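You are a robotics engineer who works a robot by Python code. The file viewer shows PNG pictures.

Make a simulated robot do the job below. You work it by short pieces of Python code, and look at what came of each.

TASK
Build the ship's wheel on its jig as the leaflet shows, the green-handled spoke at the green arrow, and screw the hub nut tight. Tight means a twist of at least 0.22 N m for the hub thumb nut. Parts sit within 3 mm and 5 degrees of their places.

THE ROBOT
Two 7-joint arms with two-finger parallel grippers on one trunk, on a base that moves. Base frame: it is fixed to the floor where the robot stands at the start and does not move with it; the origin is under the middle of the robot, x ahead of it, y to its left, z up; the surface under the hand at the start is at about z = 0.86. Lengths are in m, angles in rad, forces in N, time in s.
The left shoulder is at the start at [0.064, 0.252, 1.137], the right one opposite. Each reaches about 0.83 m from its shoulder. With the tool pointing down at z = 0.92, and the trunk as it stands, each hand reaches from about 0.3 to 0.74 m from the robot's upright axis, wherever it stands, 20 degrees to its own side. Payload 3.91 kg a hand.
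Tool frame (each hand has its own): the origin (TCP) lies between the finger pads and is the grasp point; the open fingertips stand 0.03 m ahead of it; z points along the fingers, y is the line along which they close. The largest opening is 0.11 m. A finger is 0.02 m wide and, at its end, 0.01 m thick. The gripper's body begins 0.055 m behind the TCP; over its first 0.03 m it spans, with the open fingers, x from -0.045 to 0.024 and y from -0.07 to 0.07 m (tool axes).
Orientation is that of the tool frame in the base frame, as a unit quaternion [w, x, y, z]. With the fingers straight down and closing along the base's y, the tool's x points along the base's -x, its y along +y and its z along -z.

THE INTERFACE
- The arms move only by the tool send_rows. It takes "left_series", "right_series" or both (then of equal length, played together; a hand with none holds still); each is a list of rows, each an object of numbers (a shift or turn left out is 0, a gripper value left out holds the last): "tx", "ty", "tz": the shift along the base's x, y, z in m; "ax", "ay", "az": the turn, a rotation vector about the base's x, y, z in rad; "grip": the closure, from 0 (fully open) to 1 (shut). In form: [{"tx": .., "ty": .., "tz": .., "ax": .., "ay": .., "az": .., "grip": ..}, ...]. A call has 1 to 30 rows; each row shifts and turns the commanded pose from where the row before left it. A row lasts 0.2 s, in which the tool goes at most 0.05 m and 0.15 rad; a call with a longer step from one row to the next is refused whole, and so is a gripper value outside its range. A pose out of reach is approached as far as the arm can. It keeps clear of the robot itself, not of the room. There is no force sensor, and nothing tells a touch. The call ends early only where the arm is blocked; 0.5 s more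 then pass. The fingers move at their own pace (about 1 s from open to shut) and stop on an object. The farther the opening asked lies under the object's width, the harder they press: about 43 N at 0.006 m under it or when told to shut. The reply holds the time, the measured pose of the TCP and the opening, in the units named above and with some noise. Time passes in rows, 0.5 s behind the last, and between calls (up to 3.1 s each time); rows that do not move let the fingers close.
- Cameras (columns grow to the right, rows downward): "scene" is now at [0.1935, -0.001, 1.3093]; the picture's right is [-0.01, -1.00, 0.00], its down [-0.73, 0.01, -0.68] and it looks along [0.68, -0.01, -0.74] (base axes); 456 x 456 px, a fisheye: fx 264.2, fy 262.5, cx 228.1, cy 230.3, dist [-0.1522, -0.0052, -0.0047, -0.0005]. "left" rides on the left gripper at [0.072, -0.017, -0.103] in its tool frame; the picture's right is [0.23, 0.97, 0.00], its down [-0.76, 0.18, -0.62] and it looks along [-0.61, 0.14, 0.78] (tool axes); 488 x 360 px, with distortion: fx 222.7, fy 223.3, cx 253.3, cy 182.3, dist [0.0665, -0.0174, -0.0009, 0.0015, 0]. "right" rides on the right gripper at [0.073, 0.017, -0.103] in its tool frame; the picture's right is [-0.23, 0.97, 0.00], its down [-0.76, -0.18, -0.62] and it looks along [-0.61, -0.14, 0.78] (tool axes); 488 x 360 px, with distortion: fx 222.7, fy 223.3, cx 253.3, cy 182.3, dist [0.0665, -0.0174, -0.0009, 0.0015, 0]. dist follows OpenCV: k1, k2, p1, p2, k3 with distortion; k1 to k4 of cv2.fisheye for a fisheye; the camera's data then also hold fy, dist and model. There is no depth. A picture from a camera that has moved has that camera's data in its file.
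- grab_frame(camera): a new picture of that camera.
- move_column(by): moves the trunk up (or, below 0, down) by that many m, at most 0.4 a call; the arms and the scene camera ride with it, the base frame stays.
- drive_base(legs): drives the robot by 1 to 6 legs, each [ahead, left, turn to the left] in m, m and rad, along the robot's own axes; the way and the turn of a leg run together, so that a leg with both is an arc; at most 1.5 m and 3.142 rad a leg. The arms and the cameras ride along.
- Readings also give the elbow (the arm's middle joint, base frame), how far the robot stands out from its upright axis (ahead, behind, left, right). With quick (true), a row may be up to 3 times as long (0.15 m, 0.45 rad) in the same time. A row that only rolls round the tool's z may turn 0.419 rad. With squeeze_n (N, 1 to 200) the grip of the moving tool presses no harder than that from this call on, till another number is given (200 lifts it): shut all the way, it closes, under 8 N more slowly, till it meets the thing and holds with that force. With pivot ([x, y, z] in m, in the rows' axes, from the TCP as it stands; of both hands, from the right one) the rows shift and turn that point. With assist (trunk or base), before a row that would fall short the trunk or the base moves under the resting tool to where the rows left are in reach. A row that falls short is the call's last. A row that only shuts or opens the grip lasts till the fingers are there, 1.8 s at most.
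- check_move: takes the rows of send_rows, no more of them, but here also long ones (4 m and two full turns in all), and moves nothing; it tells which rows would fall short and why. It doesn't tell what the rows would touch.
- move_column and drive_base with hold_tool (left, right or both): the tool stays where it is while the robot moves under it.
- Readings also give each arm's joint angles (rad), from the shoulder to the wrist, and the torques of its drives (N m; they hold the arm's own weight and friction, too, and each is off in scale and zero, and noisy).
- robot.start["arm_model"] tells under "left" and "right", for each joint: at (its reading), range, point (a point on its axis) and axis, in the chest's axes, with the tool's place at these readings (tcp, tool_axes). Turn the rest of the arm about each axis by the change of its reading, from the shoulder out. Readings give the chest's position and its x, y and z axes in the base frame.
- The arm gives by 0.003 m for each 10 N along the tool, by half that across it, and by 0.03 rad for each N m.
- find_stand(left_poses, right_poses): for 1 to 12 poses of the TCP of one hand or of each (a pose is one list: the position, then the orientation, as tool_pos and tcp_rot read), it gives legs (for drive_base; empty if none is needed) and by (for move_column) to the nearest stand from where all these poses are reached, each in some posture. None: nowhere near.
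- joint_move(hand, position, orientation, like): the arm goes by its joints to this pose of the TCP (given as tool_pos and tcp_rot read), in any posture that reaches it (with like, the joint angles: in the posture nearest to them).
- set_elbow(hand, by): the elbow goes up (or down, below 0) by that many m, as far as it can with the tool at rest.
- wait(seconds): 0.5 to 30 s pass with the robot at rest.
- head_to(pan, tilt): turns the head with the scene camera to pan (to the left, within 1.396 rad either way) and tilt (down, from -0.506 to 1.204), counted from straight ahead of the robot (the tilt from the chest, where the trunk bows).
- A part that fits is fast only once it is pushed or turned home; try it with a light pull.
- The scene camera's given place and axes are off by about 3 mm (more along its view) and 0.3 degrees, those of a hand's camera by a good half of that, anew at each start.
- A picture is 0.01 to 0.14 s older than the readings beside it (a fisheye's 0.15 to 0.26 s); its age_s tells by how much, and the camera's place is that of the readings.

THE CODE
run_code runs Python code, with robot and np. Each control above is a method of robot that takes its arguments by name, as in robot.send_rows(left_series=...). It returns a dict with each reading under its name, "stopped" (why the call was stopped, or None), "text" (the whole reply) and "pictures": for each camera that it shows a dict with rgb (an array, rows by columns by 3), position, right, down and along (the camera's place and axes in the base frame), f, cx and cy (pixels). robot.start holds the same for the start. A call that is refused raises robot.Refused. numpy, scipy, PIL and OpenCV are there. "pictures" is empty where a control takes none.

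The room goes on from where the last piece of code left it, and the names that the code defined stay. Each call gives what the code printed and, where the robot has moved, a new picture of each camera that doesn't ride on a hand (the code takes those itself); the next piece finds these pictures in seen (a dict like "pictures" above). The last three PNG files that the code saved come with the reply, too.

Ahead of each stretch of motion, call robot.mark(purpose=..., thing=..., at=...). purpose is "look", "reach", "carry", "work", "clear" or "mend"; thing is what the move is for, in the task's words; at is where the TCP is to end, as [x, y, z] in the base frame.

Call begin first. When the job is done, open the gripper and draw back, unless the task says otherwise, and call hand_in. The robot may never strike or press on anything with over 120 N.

Request:
begin()

```text
The code runs in /workdir/runs/start0.
clock: 0.0
left_tool_pos: [0.4677, 0.3925, 1.1212]
left_tcp_rot: [0.0, 0.0, 1.0, 0.001]
left_opening: 0.1101
left_joint angles: [-0.045, 2.183, 0.654, 1.719, 2.096, -1.541, 0.487]
left_joint torques: [12.73, 9.01, 5.58, -4.34, 0.0, -0.06, -0.02]
left_elbow: [0.1843, 0.5131, 1.3023]
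right_tool_pos: [0.496, -0.0531, 1.1062]
right_tcp_rot: [0.0, 0.0, 1.0, -0.001]
right_opening: 0.11
right_joint angles: [2.251, 0.311, -1.375, 1.532, -1.372, 1.833, -1.873]
right_joint torques: [18.31, 0.92, 8.05, -1.49, 0.0, 0.08, 0.01]
right_elbow: [0.3821, -0.3276, 1.2134]
trunk travel left (down, up): [-0.4, 0.114]
robot x, y, heading: [0.0041, 0.0015, 0.001]
stands out: [0.543, 0.291, 0.593, 0.394]
chest position: [0.0441, 0.0002, 1.1454]
chest axes: [[0.8926, 0.0, -0.4508], [0.0, 1.0, 0.0], [0.4508, 0.0, 0.8926]]
head pan, tilt: [-0.012, 0.826]
at 0 s; pictures: scene
```

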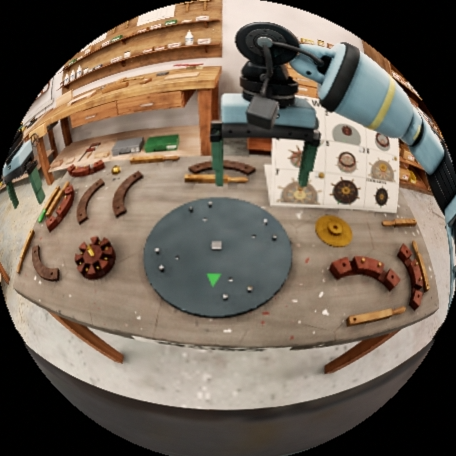

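```python
import numpy as np, cv2, json
from PIL import Image
print(robot.start.keys())
print(robot.start['arm_model'])
def save(p,name,s=2):
    im=Image.fromarray(p['rgb']); im=im.resize((im.width*s,im.height*s),Image.LANCZOS); im.save(name)
P={}
for c in ['scene','left','right']:
    r=robot.grab_frame(camera=c)
    p=r['pictures'][c]; P[c]=p
    print(c,{k:v for k,v in p.items() if k!='rgb'})
    save(p,c+'.png',3)
print(r['text'])
```

```text
dict_keys(['stopped', 'text', 'clock', 'left_tool_pos', 'left_tcp_rot', 'left_opening', 'left_joint angles', 'left_joint torques', 'left_elbow', 'right_tool_pos', 'right_tcp_rot', 'right_opening', 'right_joint angles', 'right_joint torques', 'right_elbow', 'trunk travel left (down, up)', 'robot x, y, heading', 'stands out', 'chest position', 'chest axes', 'head pan, tilt', 'pictures', 'arm_model'])
{'left': {'at': [-0.0452, 2.18271, 0.65467, 1.71985, 2.09649, -1.54078, 0.48695], 'range': [[-1.15192, 2.96706], [-0.40143, 2.56563], [-2.56563, 2.56563], [0.03491, 2.51327], [-2.86234, 2.86234], [-2.00713, 2.00713], [-3.00197, 3.00197]], 'point': [[0.02, 0.182, 0.0], [0.02, 0.252, 0.0], [0.0226, 0.3337, 0.0573], [0.0531, 0.5139, 0.2049], [0.1363, 0.4907, 0.2605], [0.3039, 0.393, 0.3382], [0.3287, 0.393, 0.2891]], 'axis': [[0.0, -1.0, 0.0], [0.999, 0.0, -0.0451], [-0.0259, -0.8185, -0.5739], [0.579, 0.4557, -0.6761], [-0.802, 0.4674, -0.3718], [-0.4174, -0.8839, -0.2109], [-0.4511, 0.0, 0.8925]], 'slides': [False, False, False, False, False, False, False], 'tcp': [0.3896, 0.393, 0.1686], 'tool_axes': [[-0.8925, -0.0003, -0.4511], [-0.0003, 1.0, -0.0002], [0.4511, 0.0, -0.8925]]}, 'right': {'at': [2.25113, 0.31015, -1.37584, 1.53327, -1.372, 1.83329, -1.87187], 'range': [[-1.15192, 2.96706], [-0.40143, 2.56563], [-2.56563, 2.56563],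 [0.03491, 2.51327], [-2.86234, 2.86234], [-2.00713, 2.00713], [-3.00197, 3.00197]], 'point': [[0.02, -0.182, 0.0], [0.02, -0.252, 0.0], [0.0939, -0.2825, 0.0598], [0.2697, -0.3255, 0.2095], [0.3054, -0.2451, 0.2626], [0.3344, -0.0524, 0.338], [0.3592, -0.0524, 0.2889]], 'axis': [[0.0, -1.0, 0.0], [0.629, 0.0, -0.7774], [0.7403, -0.3052, 0.599], [-0.663, -0.1844, 0.7255], [0.1387, 0.9221, 0.3611], [-0.8521, 0.2969, -0.431], [0.4514, 0.0001, -0.8923]], 'slides': [False, False, False, False, False, False, False], 'tcp': [0.4201, -0.0524, 0.1685], 'tool_axes': [[-0.8923, 0.0003, -0.4514], [0.0002, 1.0, 0.0002], [0.4514, 0.0001, -0.8923]]}}
scene {'position': array([ 1.9350e-01, -1.0000e-03,  1.3093e+00]), 'right': array([-0.013 , -0.9999,  0.    ]), 'down': array([-0.735 ,  0.0095, -0.678 ]), 'along': array([ 0.6779, -0.0088, -0.7351]), 'f': 264.2, 'cx': 228.1, 'cy': 230.3, 'fy': 262.5, 'dist': array([-0.1522, -0.0052, -0.0047, -0.0005]), 'model': 'fisheye', 'age_s': 0.231}
left {'position': array([0.3976, 0.3768, 1.2234]), 'right': array([-2.276e-01,  9.738e-01, -1.000e-04]), 'down': array([0.7612, 0.1779, 0.6236]), 'along': array([ 0.6073,  0.142 , -0.7817]), 'f': 222.7, 'cx': 253.3, 'cy': 182.3, 'fy': 223.3, 'dist': array([ 0.0665, -0.0174, -0.0009,  0.0015,  0.    ]), 'model': 'radial', 'age_s': 0.029}
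right {'position': array([ 0.4235, -0.0345,  1.2089]), 'right': array([ 0.2272,  0.9739, -0.0013]), 'down': array([ 0.7612, -0.1768,  0.624 ]), 'along': array([ 0.6074, -0.1427, -0.7814]), 'f': 222.7, 'cx': 253.3, 'cy': 182.3, 'fy': 223.3, 'dist': array([ 0.0665, -0.0174, -0.0009,  0.0015,  0.    ]), 'model': 'radial', 'age_s': 0.04}
taken
at 0 s; pictures: scene.png, left.png, right.png
```

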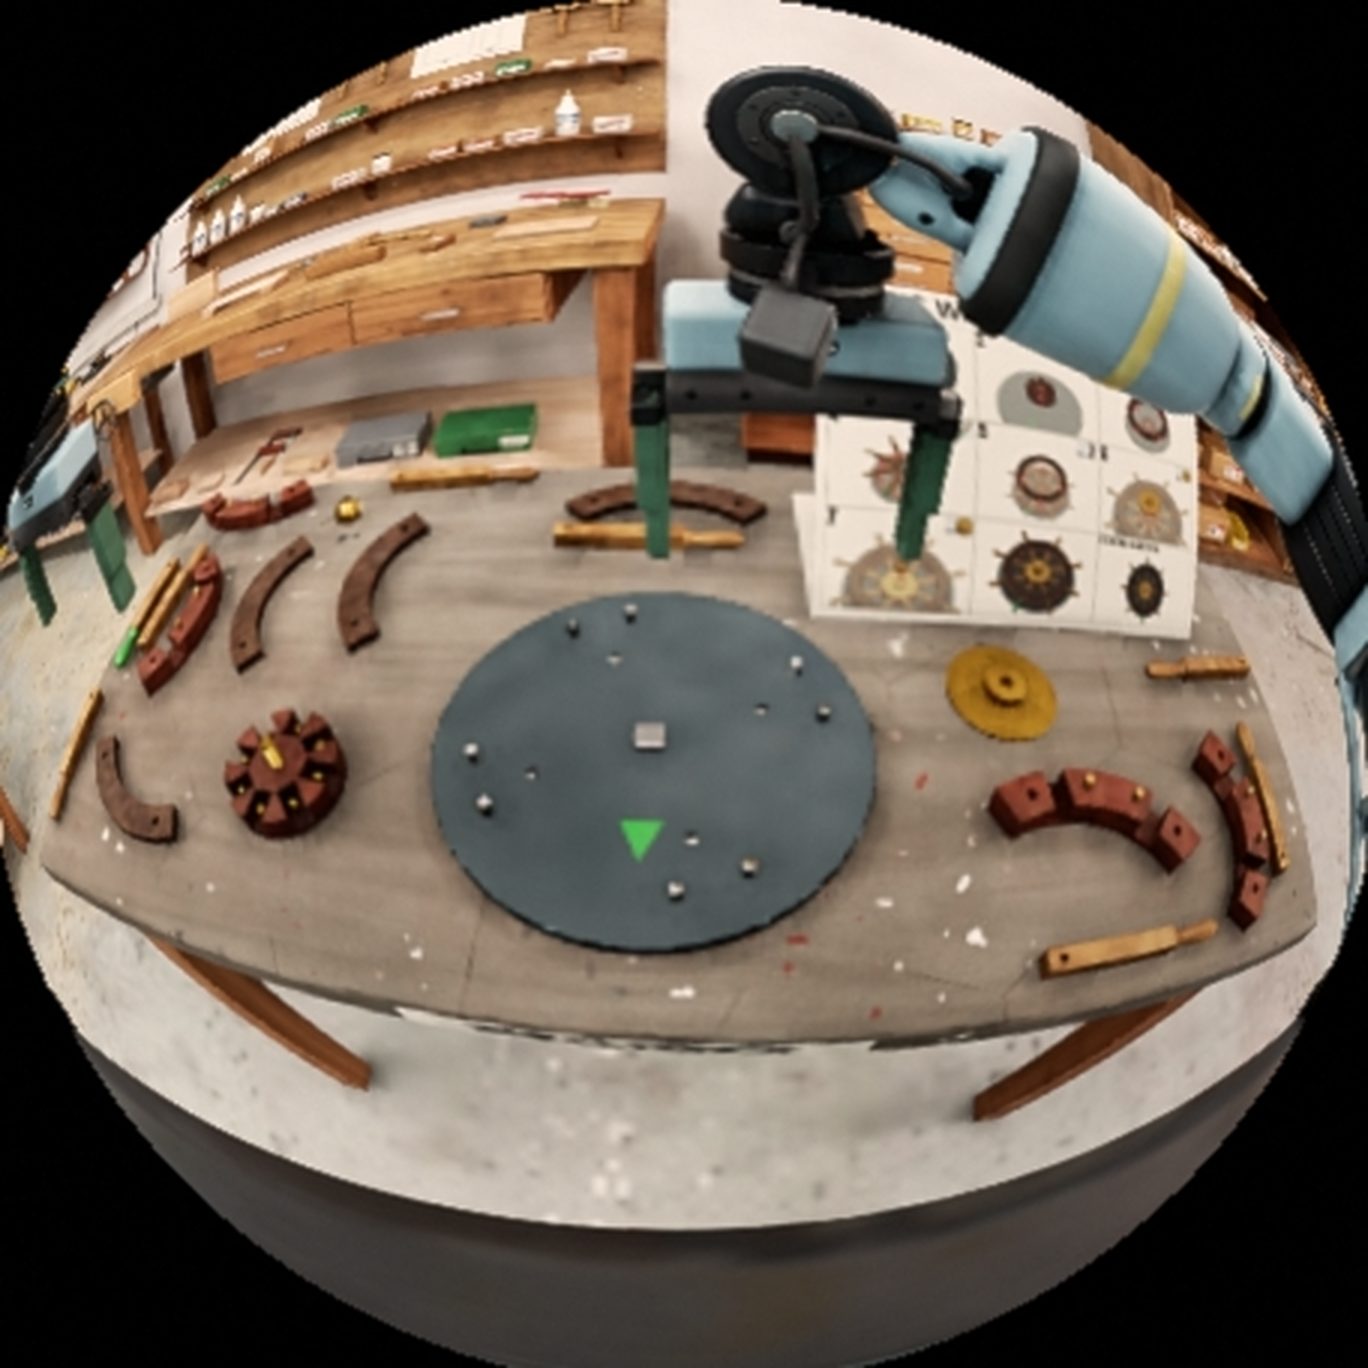

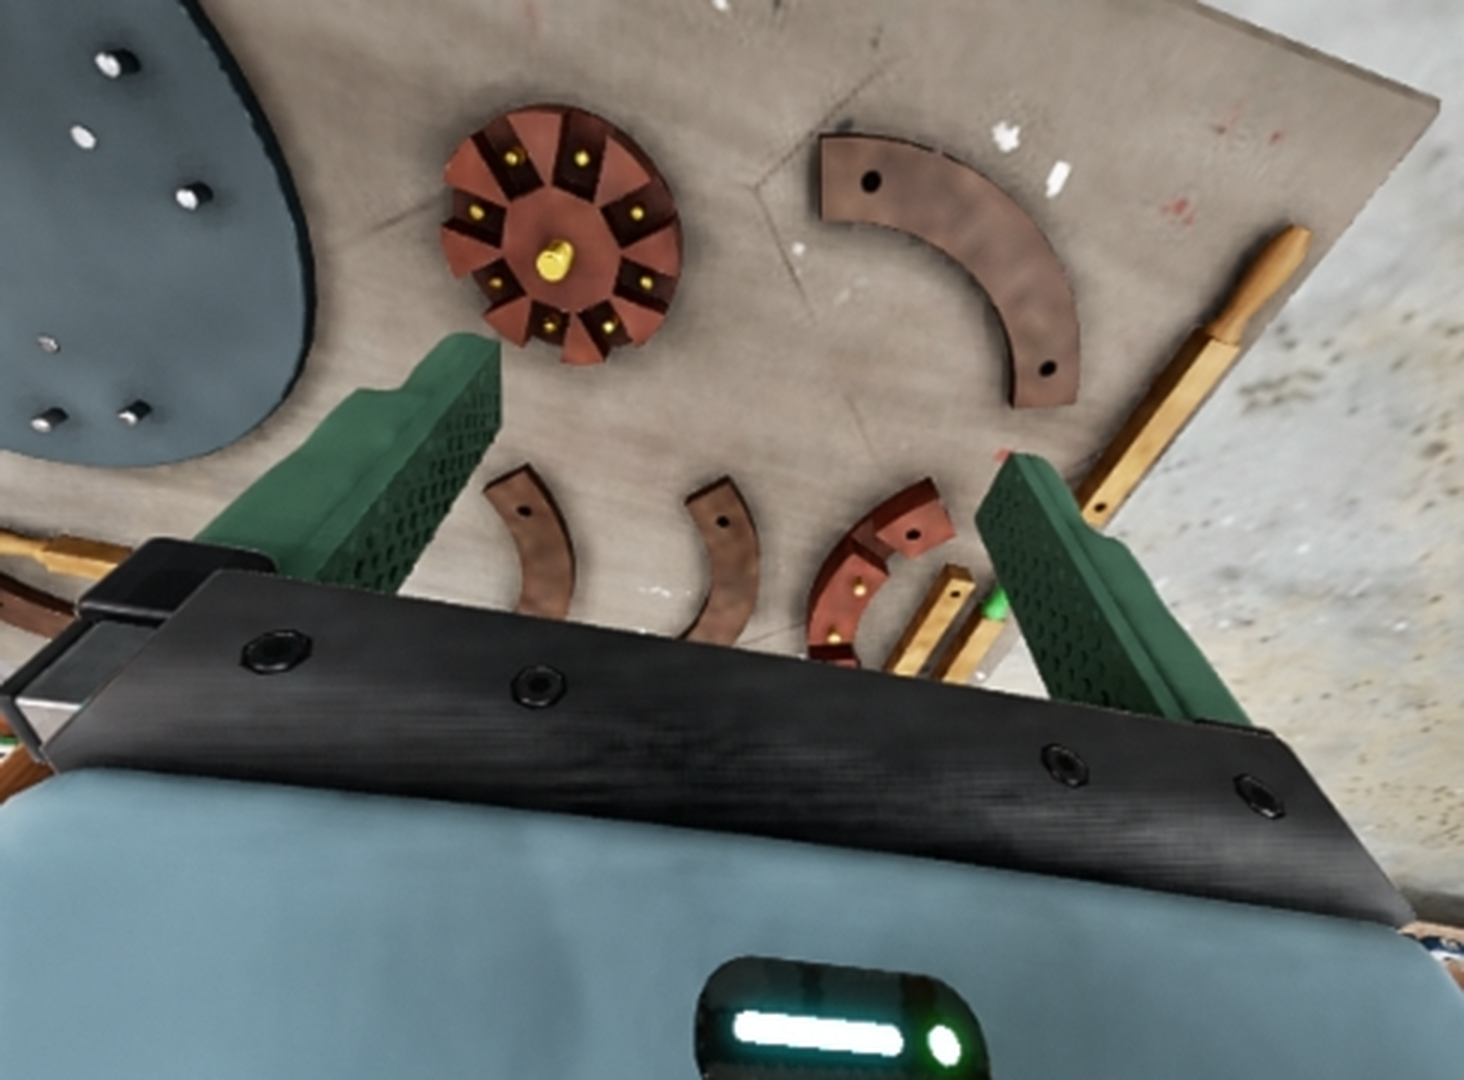

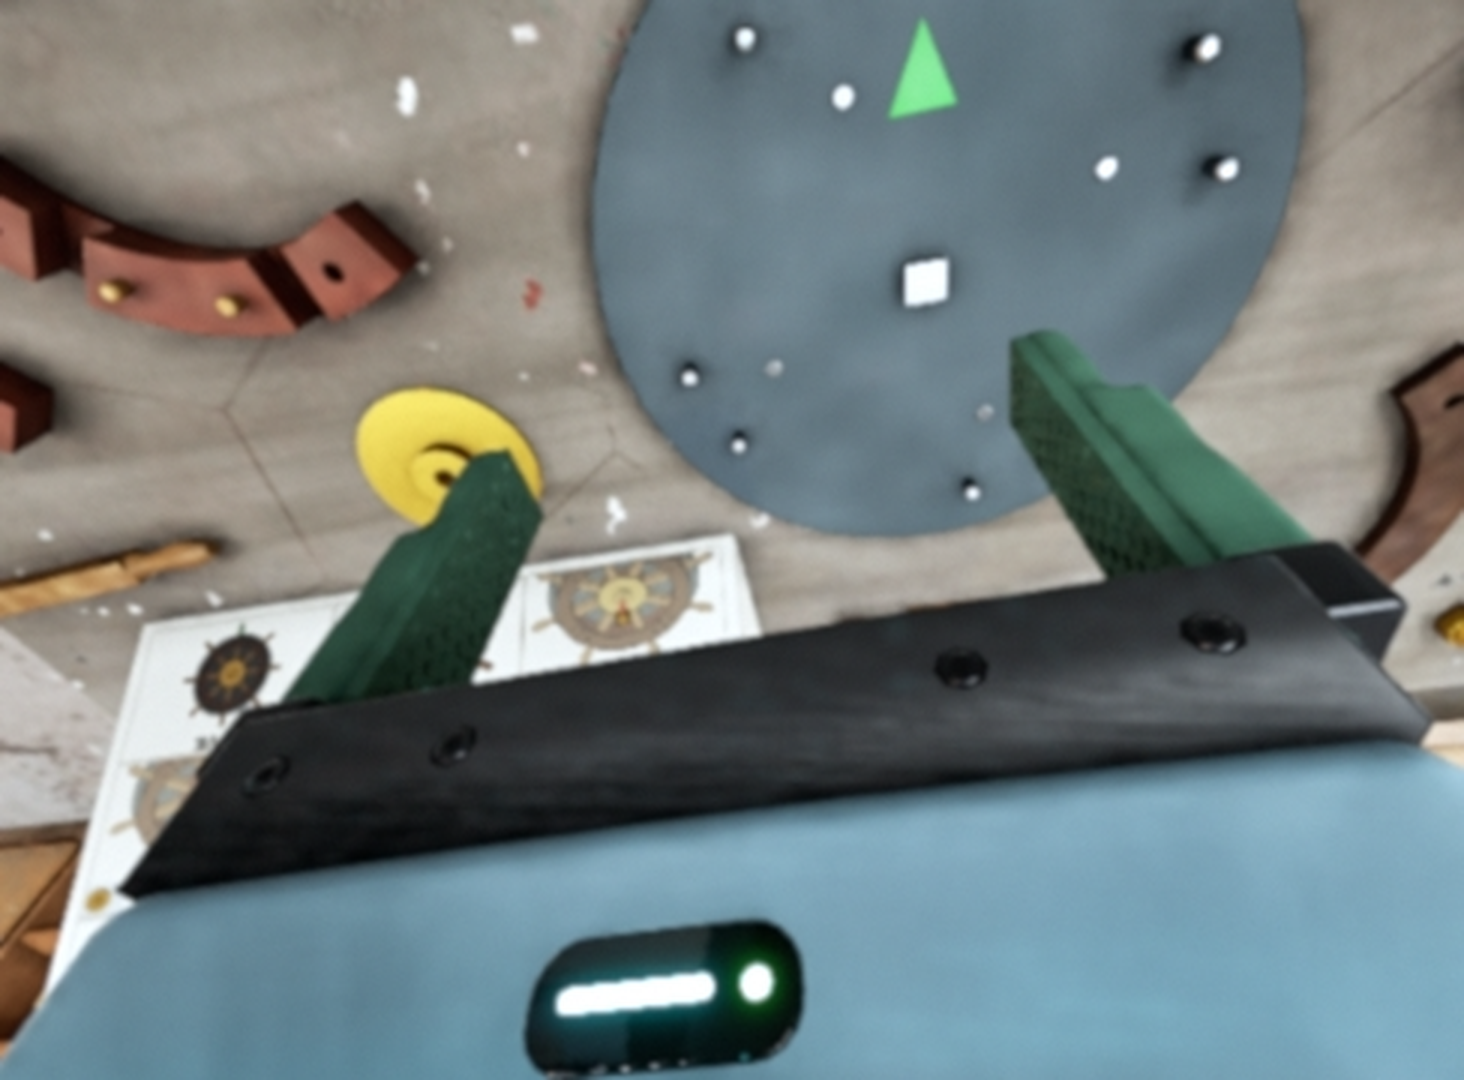

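```python
import os
open('lib.py','w').write('''
import numpy as np, cv2
from PIL import Image, ImageDraw
from scipy.spatial.transform import Rotation as Rot
def Rcam(p):
    R=np.array([p['right'],p['down'],p['along']],float)
    u,s,vt=np.linalg.svd(R); return u@vt
def proj(p,X):
    X=np.asarray(X,float); sh=X.shape[:-1]; X=X.reshape(-1,3)
    c=(X-p['position'])@Rcam(p).T
    d=p['dist']
    if p['model']=='fisheye':
        r=np.hypot(c[:,0],c[:,1])+1e-12; th=np.arctan2(r,c[:,2])
        td=th*(1+d[0]*th**2+d[1]*th**4+d[2]*th**6+d[3]*th**8)
        x=c[:,0]/r*td; y=c[:,1]/r*td
        bad=th>1.35
    else:
        z=np.maximum(c[:,2],1e-6); a=c[:,0]/z; b=c[:,1]/z; r2=a*a+b*b
        k=1+d[0]*r2+d[1]*r2**2+d[4]*r2**3
        x=a*k+2*d[2]*a*b+d[3]*(r2+2*a*a); y=b*k+d[2]*(r2+2*b*b)+2*d[3]*a*b
        bad=(c[:,2]<1e-3)|(r2>3.0)
    uv=np.stack([p['f']*x+p['cx'],p['fy']*y+p['cy']],-1); uv[bad]=-1e4
    return uv.reshape(sh+(2,))
def ray(p,uv):
    uv=np.asarray(uv,float); sh=uv.shape[:-1]; uv=uv.reshape(-1,2)
    x=(uv[:,0]-p['cx'])/p['f']; y=(uv[:,1]-p['cy'])/p['fy']; d=p['dist']
    if p['model']=='fisheye':
        td=np.hypot(x,y)+1e-12; th=td.copy()
        for i in range(30):
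            f=th*(1+d[0]*th**2+d[1]*th**4+d[2]*th**6+d[3]*th**8)-td
            g=1+3*d[0]*th**2+5*d[1]*th**4+7*d[2]*th**6+9*d[3]*th**8
            th=th-f/np.maximum(g,0.05)
        c=np.stack([x/td*np.sin(th),y/td*np.sin(th),np.cos(th)],-1)
    else:
        a=x.copy(); b=y.copy()
        for i in range(30):
            r2=a*a+b*b; k=1+d[0]*r2+d[1]*r2**2+d[4]*r2**3
            a=(x-2*d[2]*a*b-d[3]*(r2+2*a*a))/k; b=(y-d[2]*(r2+2*b*b)-2*d[3]*a*b)/k
        c=np.stack([a,b,np.ones_like(a)],-1); c/=np.linalg.norm(c,axis=1)[:,None]
    return (c@Rcam(p)).reshape(sh+(3,))
def hit(p,uv,z):
    r=ray(p,uv); t=(z-p['position'][2])/r[...,2]
    return p['position']+r*t[...,None]
def tri(obs):
    A=np.zeros((3,3)); b=np.zeros(3)
    for p,uv in obs:
        r=ray(p,uv); M=np.eye(3)-np.outer(r,r); A+=M; b+=M@p['position']
    X=np.linalg.solve(A,b)
    return X,[np.round(proj(p,X)-np.array(uv),2) for p,uv in obs]
def warp(p,X):
    uv=proj(p,X).astype(np.float32)
    return cv2.remap(p['rgb'],uv[...,0],uv[...,1],cv2.INTER_CUBIC)
def ortho(p,x0,x1,y0,y1,z,res=0.001,grid=0.05,name=None,gain=1.0,pts=None,lines=None):
    # up = +x, left = +y
    xs=np.arange(x1,x0,-res); ys=np.arange(y1,y0,-res)
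    X=np.stack([xs[:,None]+0*ys[None],0*xs[:,None]+ys[None],np.full((len(xs),len(ys)),z)],-1)
    im=warp(p,X)
    if gain!=1.0: im=(255*(im/255.)**(1/gain)).astype(np.uint8)
    im=Image.fromarray(im); d=ImageDraw.Draw(im,'RGBA')
    if grid:
        for x in np.arange(np.ceil(x0/grid)*grid,x1,grid):
            v=(x1-x)/res; d.line([(0,v),(im.width,v)],fill=(0,255,255,60)); d.text((2,v),'%.3f'%x,fill=(255,255,0,255))
        for y in np.arange(np.ceil(y0/grid)*grid,y1,grid):
            u=(y1-y)/res; d.line([(u,0),(u,im.height)],fill=(0,255,255,60)); d.text((u+2,2),'%.3f'%y,fill=(255,255,0,255))
    if pts is not None:
        for q in pts:
            u=(y1-q[1])/res; v=(x1-q[0])/res
            d.line([(u-4,v),(u+4,v)],fill=(0,255,0,255)); d.line([(u,v-4),(u,v+4)],fill=(0,255,0,255))
    if lines is not None:
        for L in lines:
            d.line([((y1-q[1])/res,(x1-q[0])/res) for q in L],fill=(0,255,0,200))
    if name: im.save(name)
    return im
def crop(p,u0,v0,u1,v1,s=6,name=None,gain=1.0,pts=None,lines=None,tick=10):
    a=p['rgb']
    if gain!=1.0: a=(255*(a/255.)**(1/gain)).astype(np.uint8)
    im=Image.fromarray(a).crop((u0,v0,u1,v1)).resize(((u1-u0)*s,(v1-v0)*s),Image.BICUBIC)
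    d=ImageDraw.Draw(im,'RGBA')
    T=lambda q:((q[0]-u0+0.5)*s,(q[1]-v0+0.5)*s)
    if tick:
        for u in range(-(-u0//tick)*tick,u1,tick):
            x=T((u,0))[0]; d.line([(x,0),(x,8)],fill=(255,255,0,255)); d.text((x+2,8),str(u),fill=(255,255,0,255))
        for v in range(-(-v0//tick)*tick,v1,tick):
            y=T((0,v))[1]; d.line([(0,y),(8,y)],fill=(255,255,0,255)); d.text((10,y-4),str(v),fill=(255,255,0,255))
    if pts is not None:
        for q in proj(p,np.array(pts)):
            x,y=T(q); d.line([(x-5,y),(x+5,y)],fill=(0,255,0,255)); d.line([(x,y-5),(x,y+5)],fill=(0,255,0,255))
    if lines is not None:
        for L in lines:
            Q=proj(p,np.array(L))
            if (Q>-5000).all(): d.line([T(q) for q in Q],fill=(0,255,255,200))
    if name: im.save(name)
    return im
def q2R(q): return Rot.from_quat([q[1],q[2],q[3],q[0]]).as_matrix()
def R2q(R):
    q=Rot.from_matrix(R).as_quat(); return [q[3],q[0],q[1],q[2]]
''')
exec(open('lib.py').read())
def grab(c,n=1):
    ps=[robot.grab_frame(camera=c)['pictures'][c] for i in range(n)]
    p=dict(ps[-1]); p['rgb']=np.mean([q['rgb'].astype(float) for q in ps],0).round().astype(np.uint8)
    for k in ['position','right','down','along']: p[k]=np.mean([q[k] for q in ps],0)
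    return p
S0=grab('scene',6); L0=grab('left',6); R0=grab('right',6)
ortho(S0,0.25,0.95,-0.7,0.7,0.865,0.001,name='o.png')
crop(S0,260,85,410,220,8,name='leaf.png')
```

```text
at 0 s; pictures: o.png, leaf.png
```

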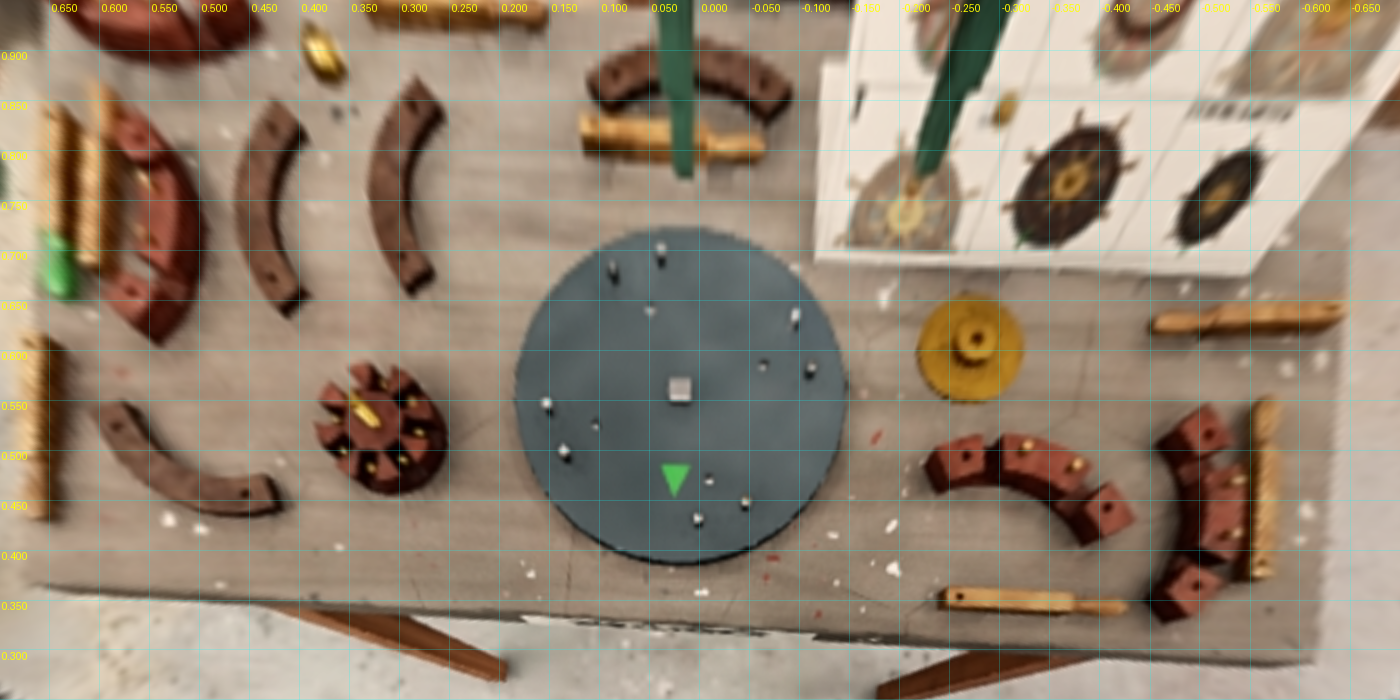

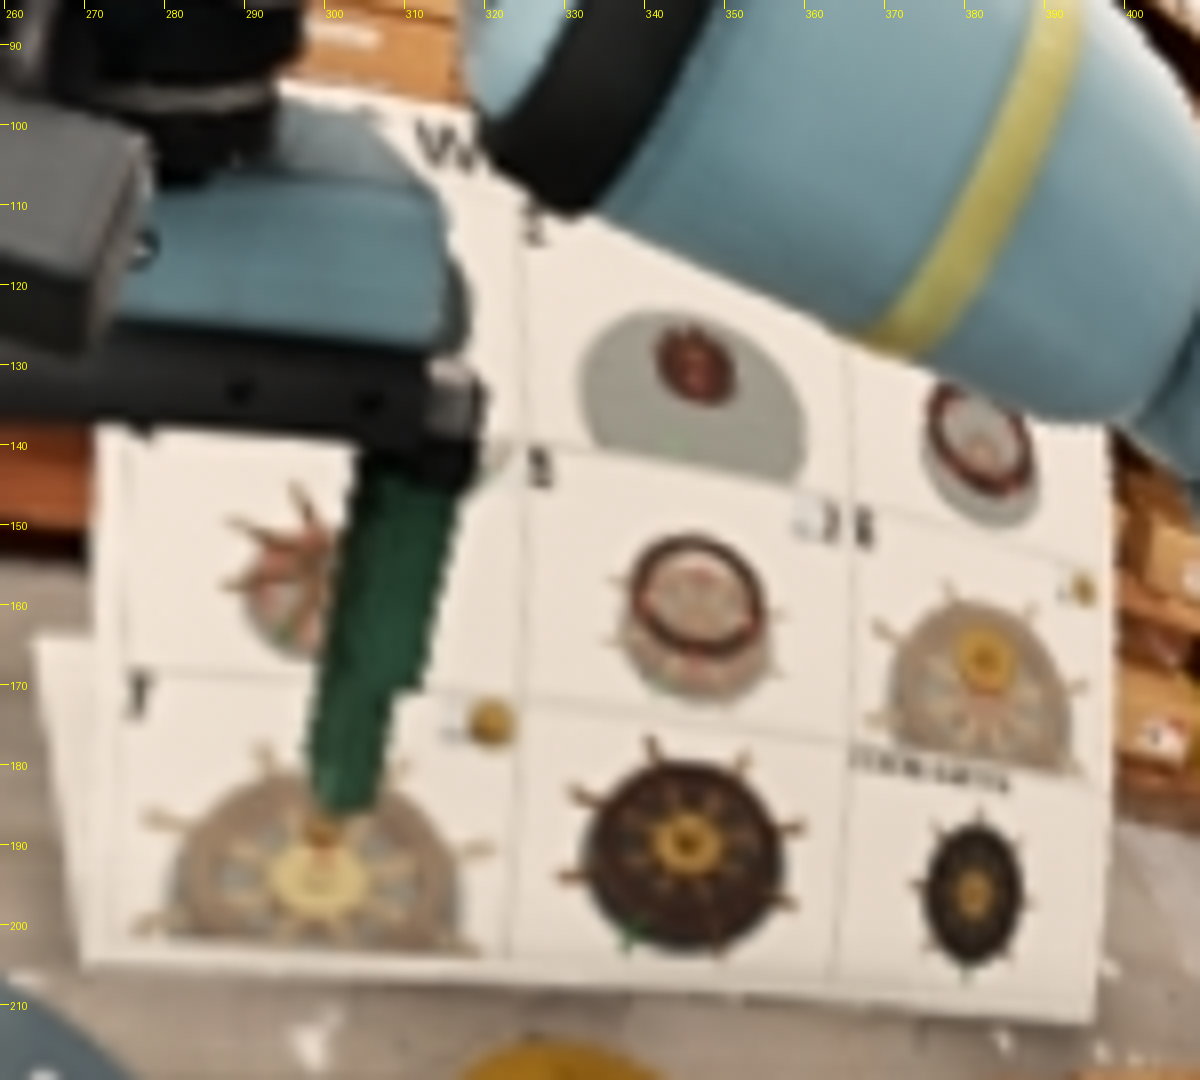

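```python
print(tri([(S0,(395,158)),(R0,(32,299.6))]))
print(tri([(S0,(269.7,205)),(R0,(244.3,178))]))
print(tri([(S0,(396,212.3)),(R0,(47.5,208))]))
print('sq',tri([(S0,(216.2,244.5)),(R0,(308.2,94))]))
print('arrow tip',tri([(S0,(212.8,287)),(R0,(307.2,5.5))]))
print('hub bolt',tri([(S0,(89,248)),(L0,(183.7,87.3))]))
ortho(R0,0.35,0.8,-0.45,0.3,0.865,0.0006,name='o.png')
ortho(L0,0.35,0.85,0.05,0.75,0.865,0.0006,name='o2.png')
```

```text
(array([ 0.75034749, -0.52015811,  1.0192725 ]), [array([-0.35,  1.95]), array([-2.39,  4.44])])
(array([ 0.64970226, -0.10418547,  0.90140459]), [array([-0.18,  0.01]), array([-0.24,  0.05])])
(array([ 0.65828761, -0.52736739,  0.87500466]), [array([-0.82,  1.34]), array([-2.24,  2.31])])
sq (array([0.53659403, 0.01716588, 0.89377787]), [array([0.81, 0.26]), array([1.32, 0.08])])
arrow tip (array([0.44465558, 0.02383538, 0.87790376]), [array([0.44, 0.12]), array([ 0.77, -0.02])])
hub bolt (array([0.50690646, 0.30643477, 0.9122584 ]), [array([-0.37,  0.88]), array([-0.86,  1.51])])
at 0 s; pictures: o.png, o2.png
```

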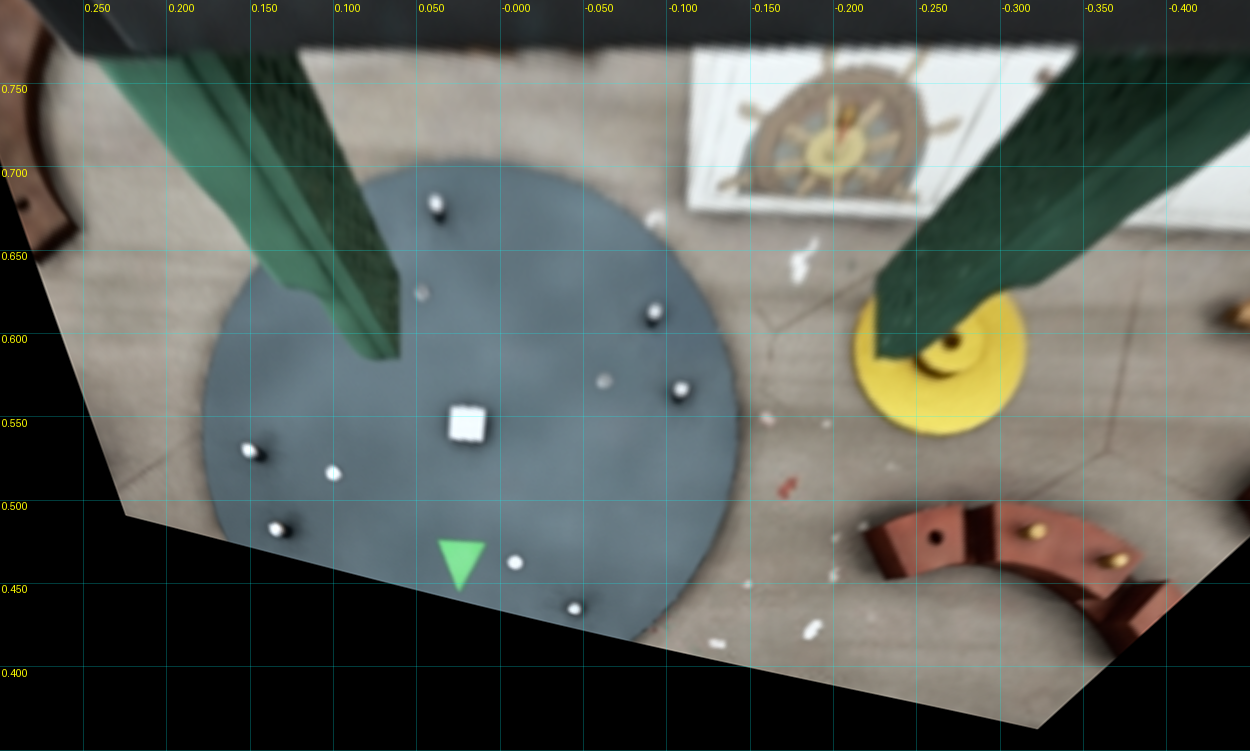

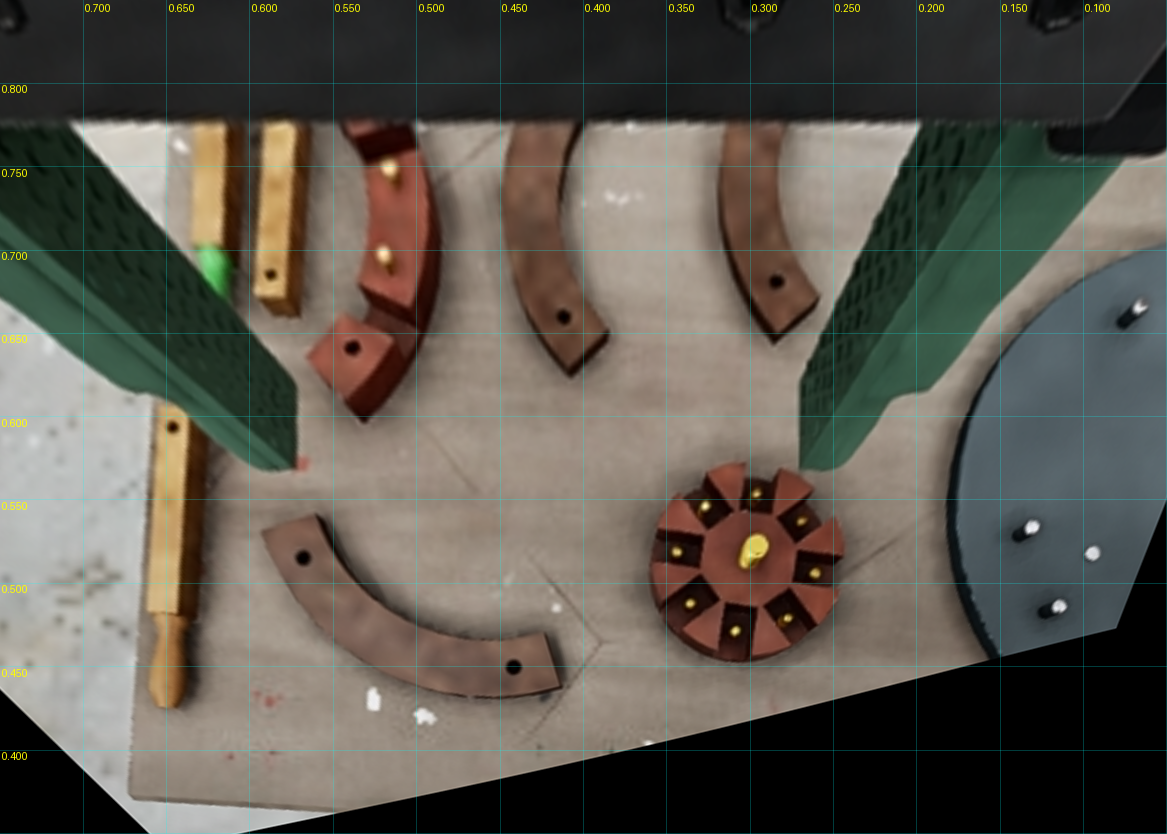

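```python
open('mot.py','w').write('''
def Rdown(yaw=0.0,pitch=0.0,roll=0.0):
    # yaw 0: closing along base y, camera on the robot's side; pitch>0: fingers lean ahead (away from camera side)
    R0=np.array([[-1,0,0],[0,1,0],[0,0,-1.]])
    return Rot.from_euler('z',yaw).as_matrix()@Rot.from_euler('y',-pitch).as_matrix()@Rot.from_euler('x',roll).as_matrix()@R0
def pose7(p,R): return [float(v) for v in list(p)+list(R2q(R))]
def rv(Ra,Rb): return Rot.from_matrix(Rb@Ra.T).as_rotvec()
def row(dp,dr,g=None):
    r=dict(tx=float(dp[0]),ty=float(dp[1]),tz=float(dp[2]),ax=float(dr[0]),ay=float(dr[1]),az=float(dr[2]))
    if g is not None: r['grip']=float(g)
    return r
''')
exec(open('mot.py').read())
D=np.radians
tests={'rimfar':('left',[0.89,0.51,0.905],0),'spokefar':('left',[0.92,0.25,0.895],90),'nut':('left',[0.87,0.37,0.895],0),'coverfar':('left',[0.87,0.01,0.895],-90),'coverfarR':('right',[0.87,0.01,0.895],90),
'green':('left',[0.78,0.62,0.895],0),'spk':('left',[0.54,0.645,0.895],0),'cover':('left',[0.74,0.43,0.895],0),'spkR':('right',[0.62,-0.56,0.895],-90),'jigfar':('left',[0.68,0.02,0.92],0)}
for k,(h,p,y) in tests.items():
    try:
        r=robot.find_stand(**{h+'_poses':[pose7(p,Rdown(D(y)))]})
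        print(k,r['text'])
    except Exception as e: print(k,e)
```

```text
rimfar legs: [[0.225, 0.3, 0.0], [0.0, 0.0, -0.524]]
by: 0.0
spokefar legs: [[0.15, 0.15, 0.0], [0.0, 0.0, -1.047]]
by: 0.0
nut legs: [[0.225, 0.15, 0.0], [0.0, 0.0, -0.262]]
by: 0.0
coverfar legs: [[0.225, -0.15, 0.0], [0.0, 0.0, -0.262]]
by: 0.0
coverfarR legs: [[0.225, 0.225, 0.0], [0.0, 0.0, 0.262]]
by: 0.0
green legs: [[0.225, 0.225, 0.0]]
by: 0.0
spk legs: [[0.075, 0.075, 0.0]]
by: 0.0
cover legs: [[0.225, 0.0, 0.0]]
by: 0.0
spkR legs: [[0.15, 0.0, 0.0]]
by: 0.0
jigfar legs: [[0.15, -0.075, 0.0]]
by: 0.0
at 0 s; pictures: scene
```

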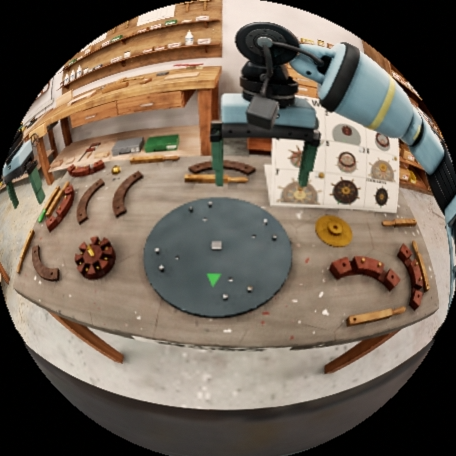

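```python
open('kin.py','w').write('''
from scipy.optimize import least_squares
AM=robot.start['arm_model']
def _rot(a,t):
    K=np.array([[0,-a[2],a[1]],[a[2],0,-a[0]],[-a[1],a[0],0]]); return np.eye(3)+np.sin(t)*K+(1-np.cos(t))*K@K
_M={}
for h in ['left','right']:
    m=AM[h]; ax=np.array(m['axis'],float); ax/=np.linalg.norm(ax,axis=1)[:,None]
    u,s,vt=np.linalg.svd(np.array(m['tool_axes']).T)
    _M[h]=(np.array(m['at']),np.array(m['point']),ax,np.array(m['tcp']),u@vt,np.array(m['range']))
def chest_of(r):
    u,s,vt=np.linalg.svd(np.array(r['chest axes']).T); return np.array(r['chest position']),u@vt
def fk(h,q,ch,full=False):
    at,pt,ax,tcp,Rt,rg=_M[h]
    R=ch[1].copy(); t=ch[0].copy(); P=[];A=[]
    for i in range(7):
        P.append(R@pt[i]+t); A.append(R@ax[i])
        Ri=_rot(ax[i],q[i]-at[i]); ti=pt[i]-Ri@pt[i]
        t=R@ti+t; R=R@Ri
    p=R@tcp+t; Rr=R@Rt
    if full:
        P=np.array(P);A=np.array(A)
        J=np.vstack([np.cross(A,p-P).T,A.T]); return p,Rr,J,P
    return p,Rr
def ik(h,p,R,ch,q0,it=60,margin=0.03):
    rg=_M[h][5]; q=np.array(q0,float).copy()
    for i in range(it):
        pp,RR,J,P=fk(h,q,ch,True)
        e=np.r_[np.array(p)-pp,0.3*rv(RR,R)]; J=J.copy(); J[3:]*=0.3
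        if np.linalg.norm(e)<1e-4: break
        w=np.ones(7)
        for k in range(2):
            Jw=J*w; dq=w*(Jw.T@np.linalg.solve(Jw@Jw.T+1e-4*np.eye(6),e))
            blk=((q+dq*0.01>rg[:,1]-margin)&(dq>0))|((q+dq*0.01<rg[:,0]+margin)&(dq<0))
            if not blk.any(): break
            w[blk]=0
        n=np.abs(dq).max()
        if n>0.3: dq*=0.3/n
        q=np.clip(q+dq,rg[:,0]+margin,rg[:,1]-margin)
    return q,np.linalg.norm(e)
''')
exec(open('kin.py').read())
st=robot.start; ch=chest_of(st)
for h in ['left','right']:
    p,R,J,P=fk(h,st[h+'_joint angles'],ch,True); print(h,p,st[h+'_tool_pos'],np.round(P,3))
    print('upper',np.linalg.norm(P[3]-P[1]),'fore',np.linalg.norm(P[5]-P[3]),'hand',np.linalg.norm(p-P[5]))
Rl=Rdown(D(8),D(40)); pl=np.array([0.60,-0.33,1.14])
p0=np.array(st['right_tool_pos']); Rr0=q2R(st['right_tcp_rot'])
print(robot.check_move(right_series=[row(pl-p0,rv(Rr0,Rl))])['text'])
print(ik('right',pl,Rl,ch,st['right_joint angles']))
# hand-camera mounts from the start readings
MOUNT={}
for h,pp in [('left',L0),('right',R0)]:
    Rt=q2R(st[h+'_tcp_rot']); MOUNT[h]=(Rt.T@(pp['position']-st[h+'_tool_pos']),Rcam(pp)@Rt); print(h,np.round(MOUNT[h][0],4),np.round(MOUNT[h][1],4))
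def vcam(h,p,R):
    c=dict(L0 if h=='left' else R0); c['position']=np.array(p)+R@MOUNT[h][0]; A=MOUNT[h][1]@R.T
    c['right'],c['down'],c['along']=A; return c
corn=np.array([[0.675,-0.11,0.87],[0.66,-0.53,0.87],[0.81,-0.535,1.13],[0.825,-0.115,1.13]])
for yw in [0,8,13]:
  for rl in [0,-8,8]:
    print(yw,rl,np.round(proj(vcam('right',pl,Rdown(D(yw),D(40),D(rl))),corn)).tolist())
```

```text
left [0.46800495 0.39356295 1.12031289] [0.4677, 0.3925, 1.1212] [[0.062 0.182 1.136]
 [0.062 0.252 1.136]
 [0.09  0.334 1.186]
 [0.184 0.514 1.304]
 [0.283 0.491 1.317]
 [0.468 0.393 1.31 ]
 [0.468 0.393 1.255]]
upper 0.33417245537408274 fore 0.30868485488880454 hand 0.19002276179447555
right [ 0.49550715 -0.0525101   1.10673246] [0.496, -0.0531, 1.1062] [[ 0.062 -0.182  1.136]
 [ 0.062 -0.252  1.136]
 [ 0.155 -0.282  1.156]
 [ 0.379 -0.326  1.211]
 [ 0.435 -0.245  1.242]
 [ 0.495 -0.053  1.297]
 [ 0.495 -0.053  1.242]]
upper 0.33412960135590625 fore 0.3086777445816268 hand 0.18993351468088676
every row is in reach
(array([ 2.18090971,  1.03750756, -1.3052552 ,  1.76596935, -1.81247574,
        1.35586604, -2.54564332]), np.float64(1.0279248405436982e-06))
left [ 0.0701 -0.0155 -0.1022] [[ 0.2276  0.9738  0.002 ]
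 [-0.7612  0.1792 -0.6233]
 [-0.6073  0.1404  0.782 ]]
right [ 0.0725  0.0184 -0.1027] [[-2.272e-01  9.738e-01 -7.000e-04]
 [-7.612e-01 -1.780e-01 -6.236e-01]
 [-6.074e-01 -1.412e-01  7.817e-01]]
0 0 [[451.0, -127.0], [57.0, -11.0], [150.0, 220.0], [433.0, 173.0]]
0 -8 [[-10000.0, -10000.0], [97.0, -19.0], [168.0, 205.0], [466.0, 185.0]]
0 8 [[395.0, -105.0], [12.0, -3.0], [131.0, 237.0], [403.0, 165.0]]
8 0 [[421.0, -83.0], [24.0, -37.0], [119.0, 222.0], [396.0, 181.0]]
8 -8 [[479.0, -104.0], [68.0, -44.0], [140.0, 205.0], [423.0, 190.0]]
8 8 [[371.0, -65.0], [-27.0, -30.0], [97.0, 243.0], [372.0, 175.0]]
13 0 [[403.0, -60.0], [1.0, -57.0], [98.0, 224.0], [377.0, 185.0]]
13 -8 [[457.0, -78.0], [48.0, -63.0], [121.0, 205.0], [401.0, 193.0]]
13 8 [[357.0, -44.0], [-52.0, -50.0], [73.0, 247.0], [354.0, 181.0]]
at 0 s; pictures: scene
```

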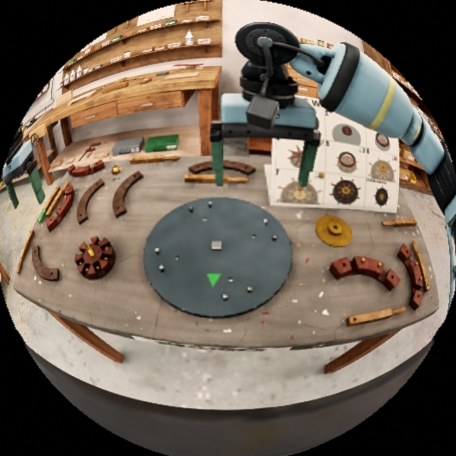

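```python
open('mot2.py','w').write('''
CMD={}; LAST={}
def sync(r,hands=('left','right')):
    for h in hands:
        g=CMD[h][2] if h in CMD else 0.0
        CMD[h]=[np.array(r[h+'_tool_pos'],float),q2R(r[h+'_tcp_rot']),g]
def G(w): return float(np.clip(1-w/0.11,0,1))
def W(p=None,R=None,g=None,v=1.0,b=0.04): return dict(p=p,R=R,g=g,v=v,b=b)
def _sl(Ra,Rb,t): return Rot.from_rotvec(rv(Ra,Rb)*t).as_matrix()@Ra
def dense(start,wps):
    P=[np.array(start[0],float)];Rs=[start[1]];Gs=[start[2]];V=[1];B=[0]
    for w in wps:
        P.append(P[-1] if w['p'] is None else np.array(w['p'],float)); Rs.append(Rs[-1] if w['R'] is None else w['R'])
        Gs.append(Gs[-1] if w['g'] is None else w['g']); V.append(w['v']); B.append(w['b'])
    n=len(P)-1
    Ls=[max(np.linalg.norm(P[i+1]-P[i]),np.linalg.norm(rv(Rs[i],Rs[i+1]))/3,1e-6) for i in range(n)]
    def at(i,t): return P[i]+(P[i+1]-P[i])*t,_sl(Rs[i],Rs[i+1],t),Gs[i]+(Gs[i+1]-Gs[i])*t
    bl=[0]+[min(B[i],0.5*Ls[i-1] if i>1 else 0.8*Ls[i-1],0.5*Ls[i] if i<n-1 else 0.8*Ls[i]) for i in range(1,n)]+[0]
    out=[]
    for i in range(n):
        t0=bl[i]/Ls[i]; t1=1-bl[i+1]/Ls[i]
        for t in np.linspace(t0,t1,40): out.append(at(i,t)+(V[i+1],))
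        if i<n-1 and bl[i+1]>0:
            a=at(i,t1); c=at(i+1,bl[i+1]/Ls[i+1]); b=at(i,1.0)
            for t in np.linspace(0,1,22)[1:-1]:
                f=lambda x,y,z:(1-t)**2*x+2*t*(1-t)*y+t*t*z
                out.append((f(a[0],b[0],c[0]),_sl(_sl(a[1],b[1],t),_sl(b[1],c[1],t),t),f(a[2],b[2],c[2]),V[i+1]*(1-t)+V[i+2]*t))
    return out
def timed(start,wps,N=None,acc=0.5):
    d=dense(start,wps)
    ds=np.array([max(np.linalg.norm(b[0]-a[0])/0.047,np.linalg.norm(rv(a[1],b[1]))/0.14,1e-6) for a,b in zip(d[:-1],d[1:])])
    v=np.array([x[3] for x in d],float); v[0]=min(v[0],0.15); v[-1]=min(v[-1],0.12)
    for i in range(len(ds)): v[i+1]=min(v[i+1],np.sqrt(v[i]**2+2*acc*ds[i]))
    for i in range(len(ds)-1,-1,-1): v[i]=min(v[i],np.sqrt(v[i+1]**2+2*acc*0.7*ds[i]))
    T=np.r_[0,np.cumsum(ds/((v[1:]+v[:-1])/2))]
    n=max(int(np.ceil(T[-1])),1)
    if N is not None: n=max(n,N)
    out=[]
    for k in range(1,n+1):
        x=np.interp(T[-1]*k/n,T,np.arange(len(T))); i=min(int(x),len(T)-2); t=x-i
        a,b=d[i],d[i+1]; out.append([a[0]+(b[0]-a[0])*t,_sl(a[1],b[1],t),a[2]+(b[2]-a[2])*t])
    return out
def torows(start,poses):
    rows=[];a=start
    for b in poses:
        rows.append(row(b[0]-a[0],rv(a[1],b[1]),min(1,max(0,b[2])))); a=b
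    return rows
def report(r,hands):
    for h in hands:
        e=np.array(r[h+'_tool_pos'])-CMD[h][0]; er=rv(CMD[h][1],q2R(r[h+'_tcp_rot']))
        print(h,'t=%.1f'%r['clock'],'pos',np.round(r[h+'_tool_pos'],4),'err mm',np.round(e*1e3,1),'deg',np.round(np.degrees(er),2),'open',r[h+'_opening'],'q',np.round(r[h+'_joint angles'],2),'tq',r[h+'_joint torques'])
def play(seq,quiet=False,**kw):
    n=max(len(s) for s in seq.values())
    for h in seq:
        while len(seq[h])<n: seq[h].append(seq[h][-1])
    nc=-(-n//30); per=-(-n//nc)
    for k in range(0,n,per):
        args={h+'_series':torows(CMD[h],seq[h][k:k+per]) for h in seq}
        r=robot.send_rows(**args,**kw); LAST.clear(); LAST.update(r)
        if r['stopped']:
            print('STOPPED',r['stopped']); print(r['text'])
            for h in seq: CMD[h][2]=seq[h][k:k+per][-1][2]
            sync(r,list(seq)); raise RuntimeError('stopped')
        for h in seq: CMD[h]=list(seq[h][k:k+per][-1])
    if not quiet: report(r,list(seq))
    return r
def plan(left=None,right=None):
    return {h:timed(CMD[h],w) for h,w in (('left',left),('right',right)) if w}
def check(left=None,right=None):
    seq=plan(left,right)
    for h in seq:
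        s=seq[h]; st_=-(-len(s)//30); s=s[::-1][::st_][::-1]
        print(h,len(seq[h]),'rows:',robot.check_move(**{h+'_series':torows(CMD[h],s)})['text'])
def go(left=None,right=None,**kw): return play(plan(left,right),**kw)
def grip(h,g,**kw):
    r=robot.send_rows(**{h+'_series':[dict(grip=float(g))]},**kw); CMD[h][2]=g; LAST.clear(); LAST.update(r); report(r,[h]); return r
def mark(purpose,thing,at): robot.mark(purpose=purpose,thing=thing,at=[float(x) for x in at])
PICS={}
def shot(c,key=None,n=4):
    p=grab(c,n)
    if c!='scene' and LAST: p['tool']=(np.array(LAST[c+'_tool_pos']),q2R(LAST[c+'_tcp_rot'])); p['cmd']=(CMD[c][0].copy(),CMD[c][1].copy()); p['open']=LAST[c+'_opening']
    p['cam']=c
    if key: PICS[key]=p
    return p
''')
exec(open('mot2.py').read())
sync(robot.start); LAST.update(robot.start)
for k,p,c in [('S0',S0,'scene'),('L0',L0,'left'),('R0',R0,'right')]: p['cam']=c; PICS[k]=p
pa=[0.56,-0.29,1.10]
mark('look','leaflet',pa)
go(right=[W(pa,Rdown(D(5),D(22)))])
R1=shot('right','R1')
Image.fromarray(R1['rgb'][::-1,::-1]).resize((1464,1080),Image.LANCZOS).save('r1.png')
S1=shot('scene','S1',6); crop(S1,255,80,410,220,8,name='leaf.png')
```

```text
right t=2.0 pos [ 0.5615 -0.2882  1.1016] err mm [1.5 1.8 1.6] deg [ 0.16 -0.03  0.17] open 0.11 q [ 2.25  0.94 -1.42  1.78 -1.65  1.57 -2.39] tq [15.86, -1.27, 8.93, -1.67, -0.36, -0.24, -0.05]
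at 2 s; pictures: scene, r1.png, leaf.png
```

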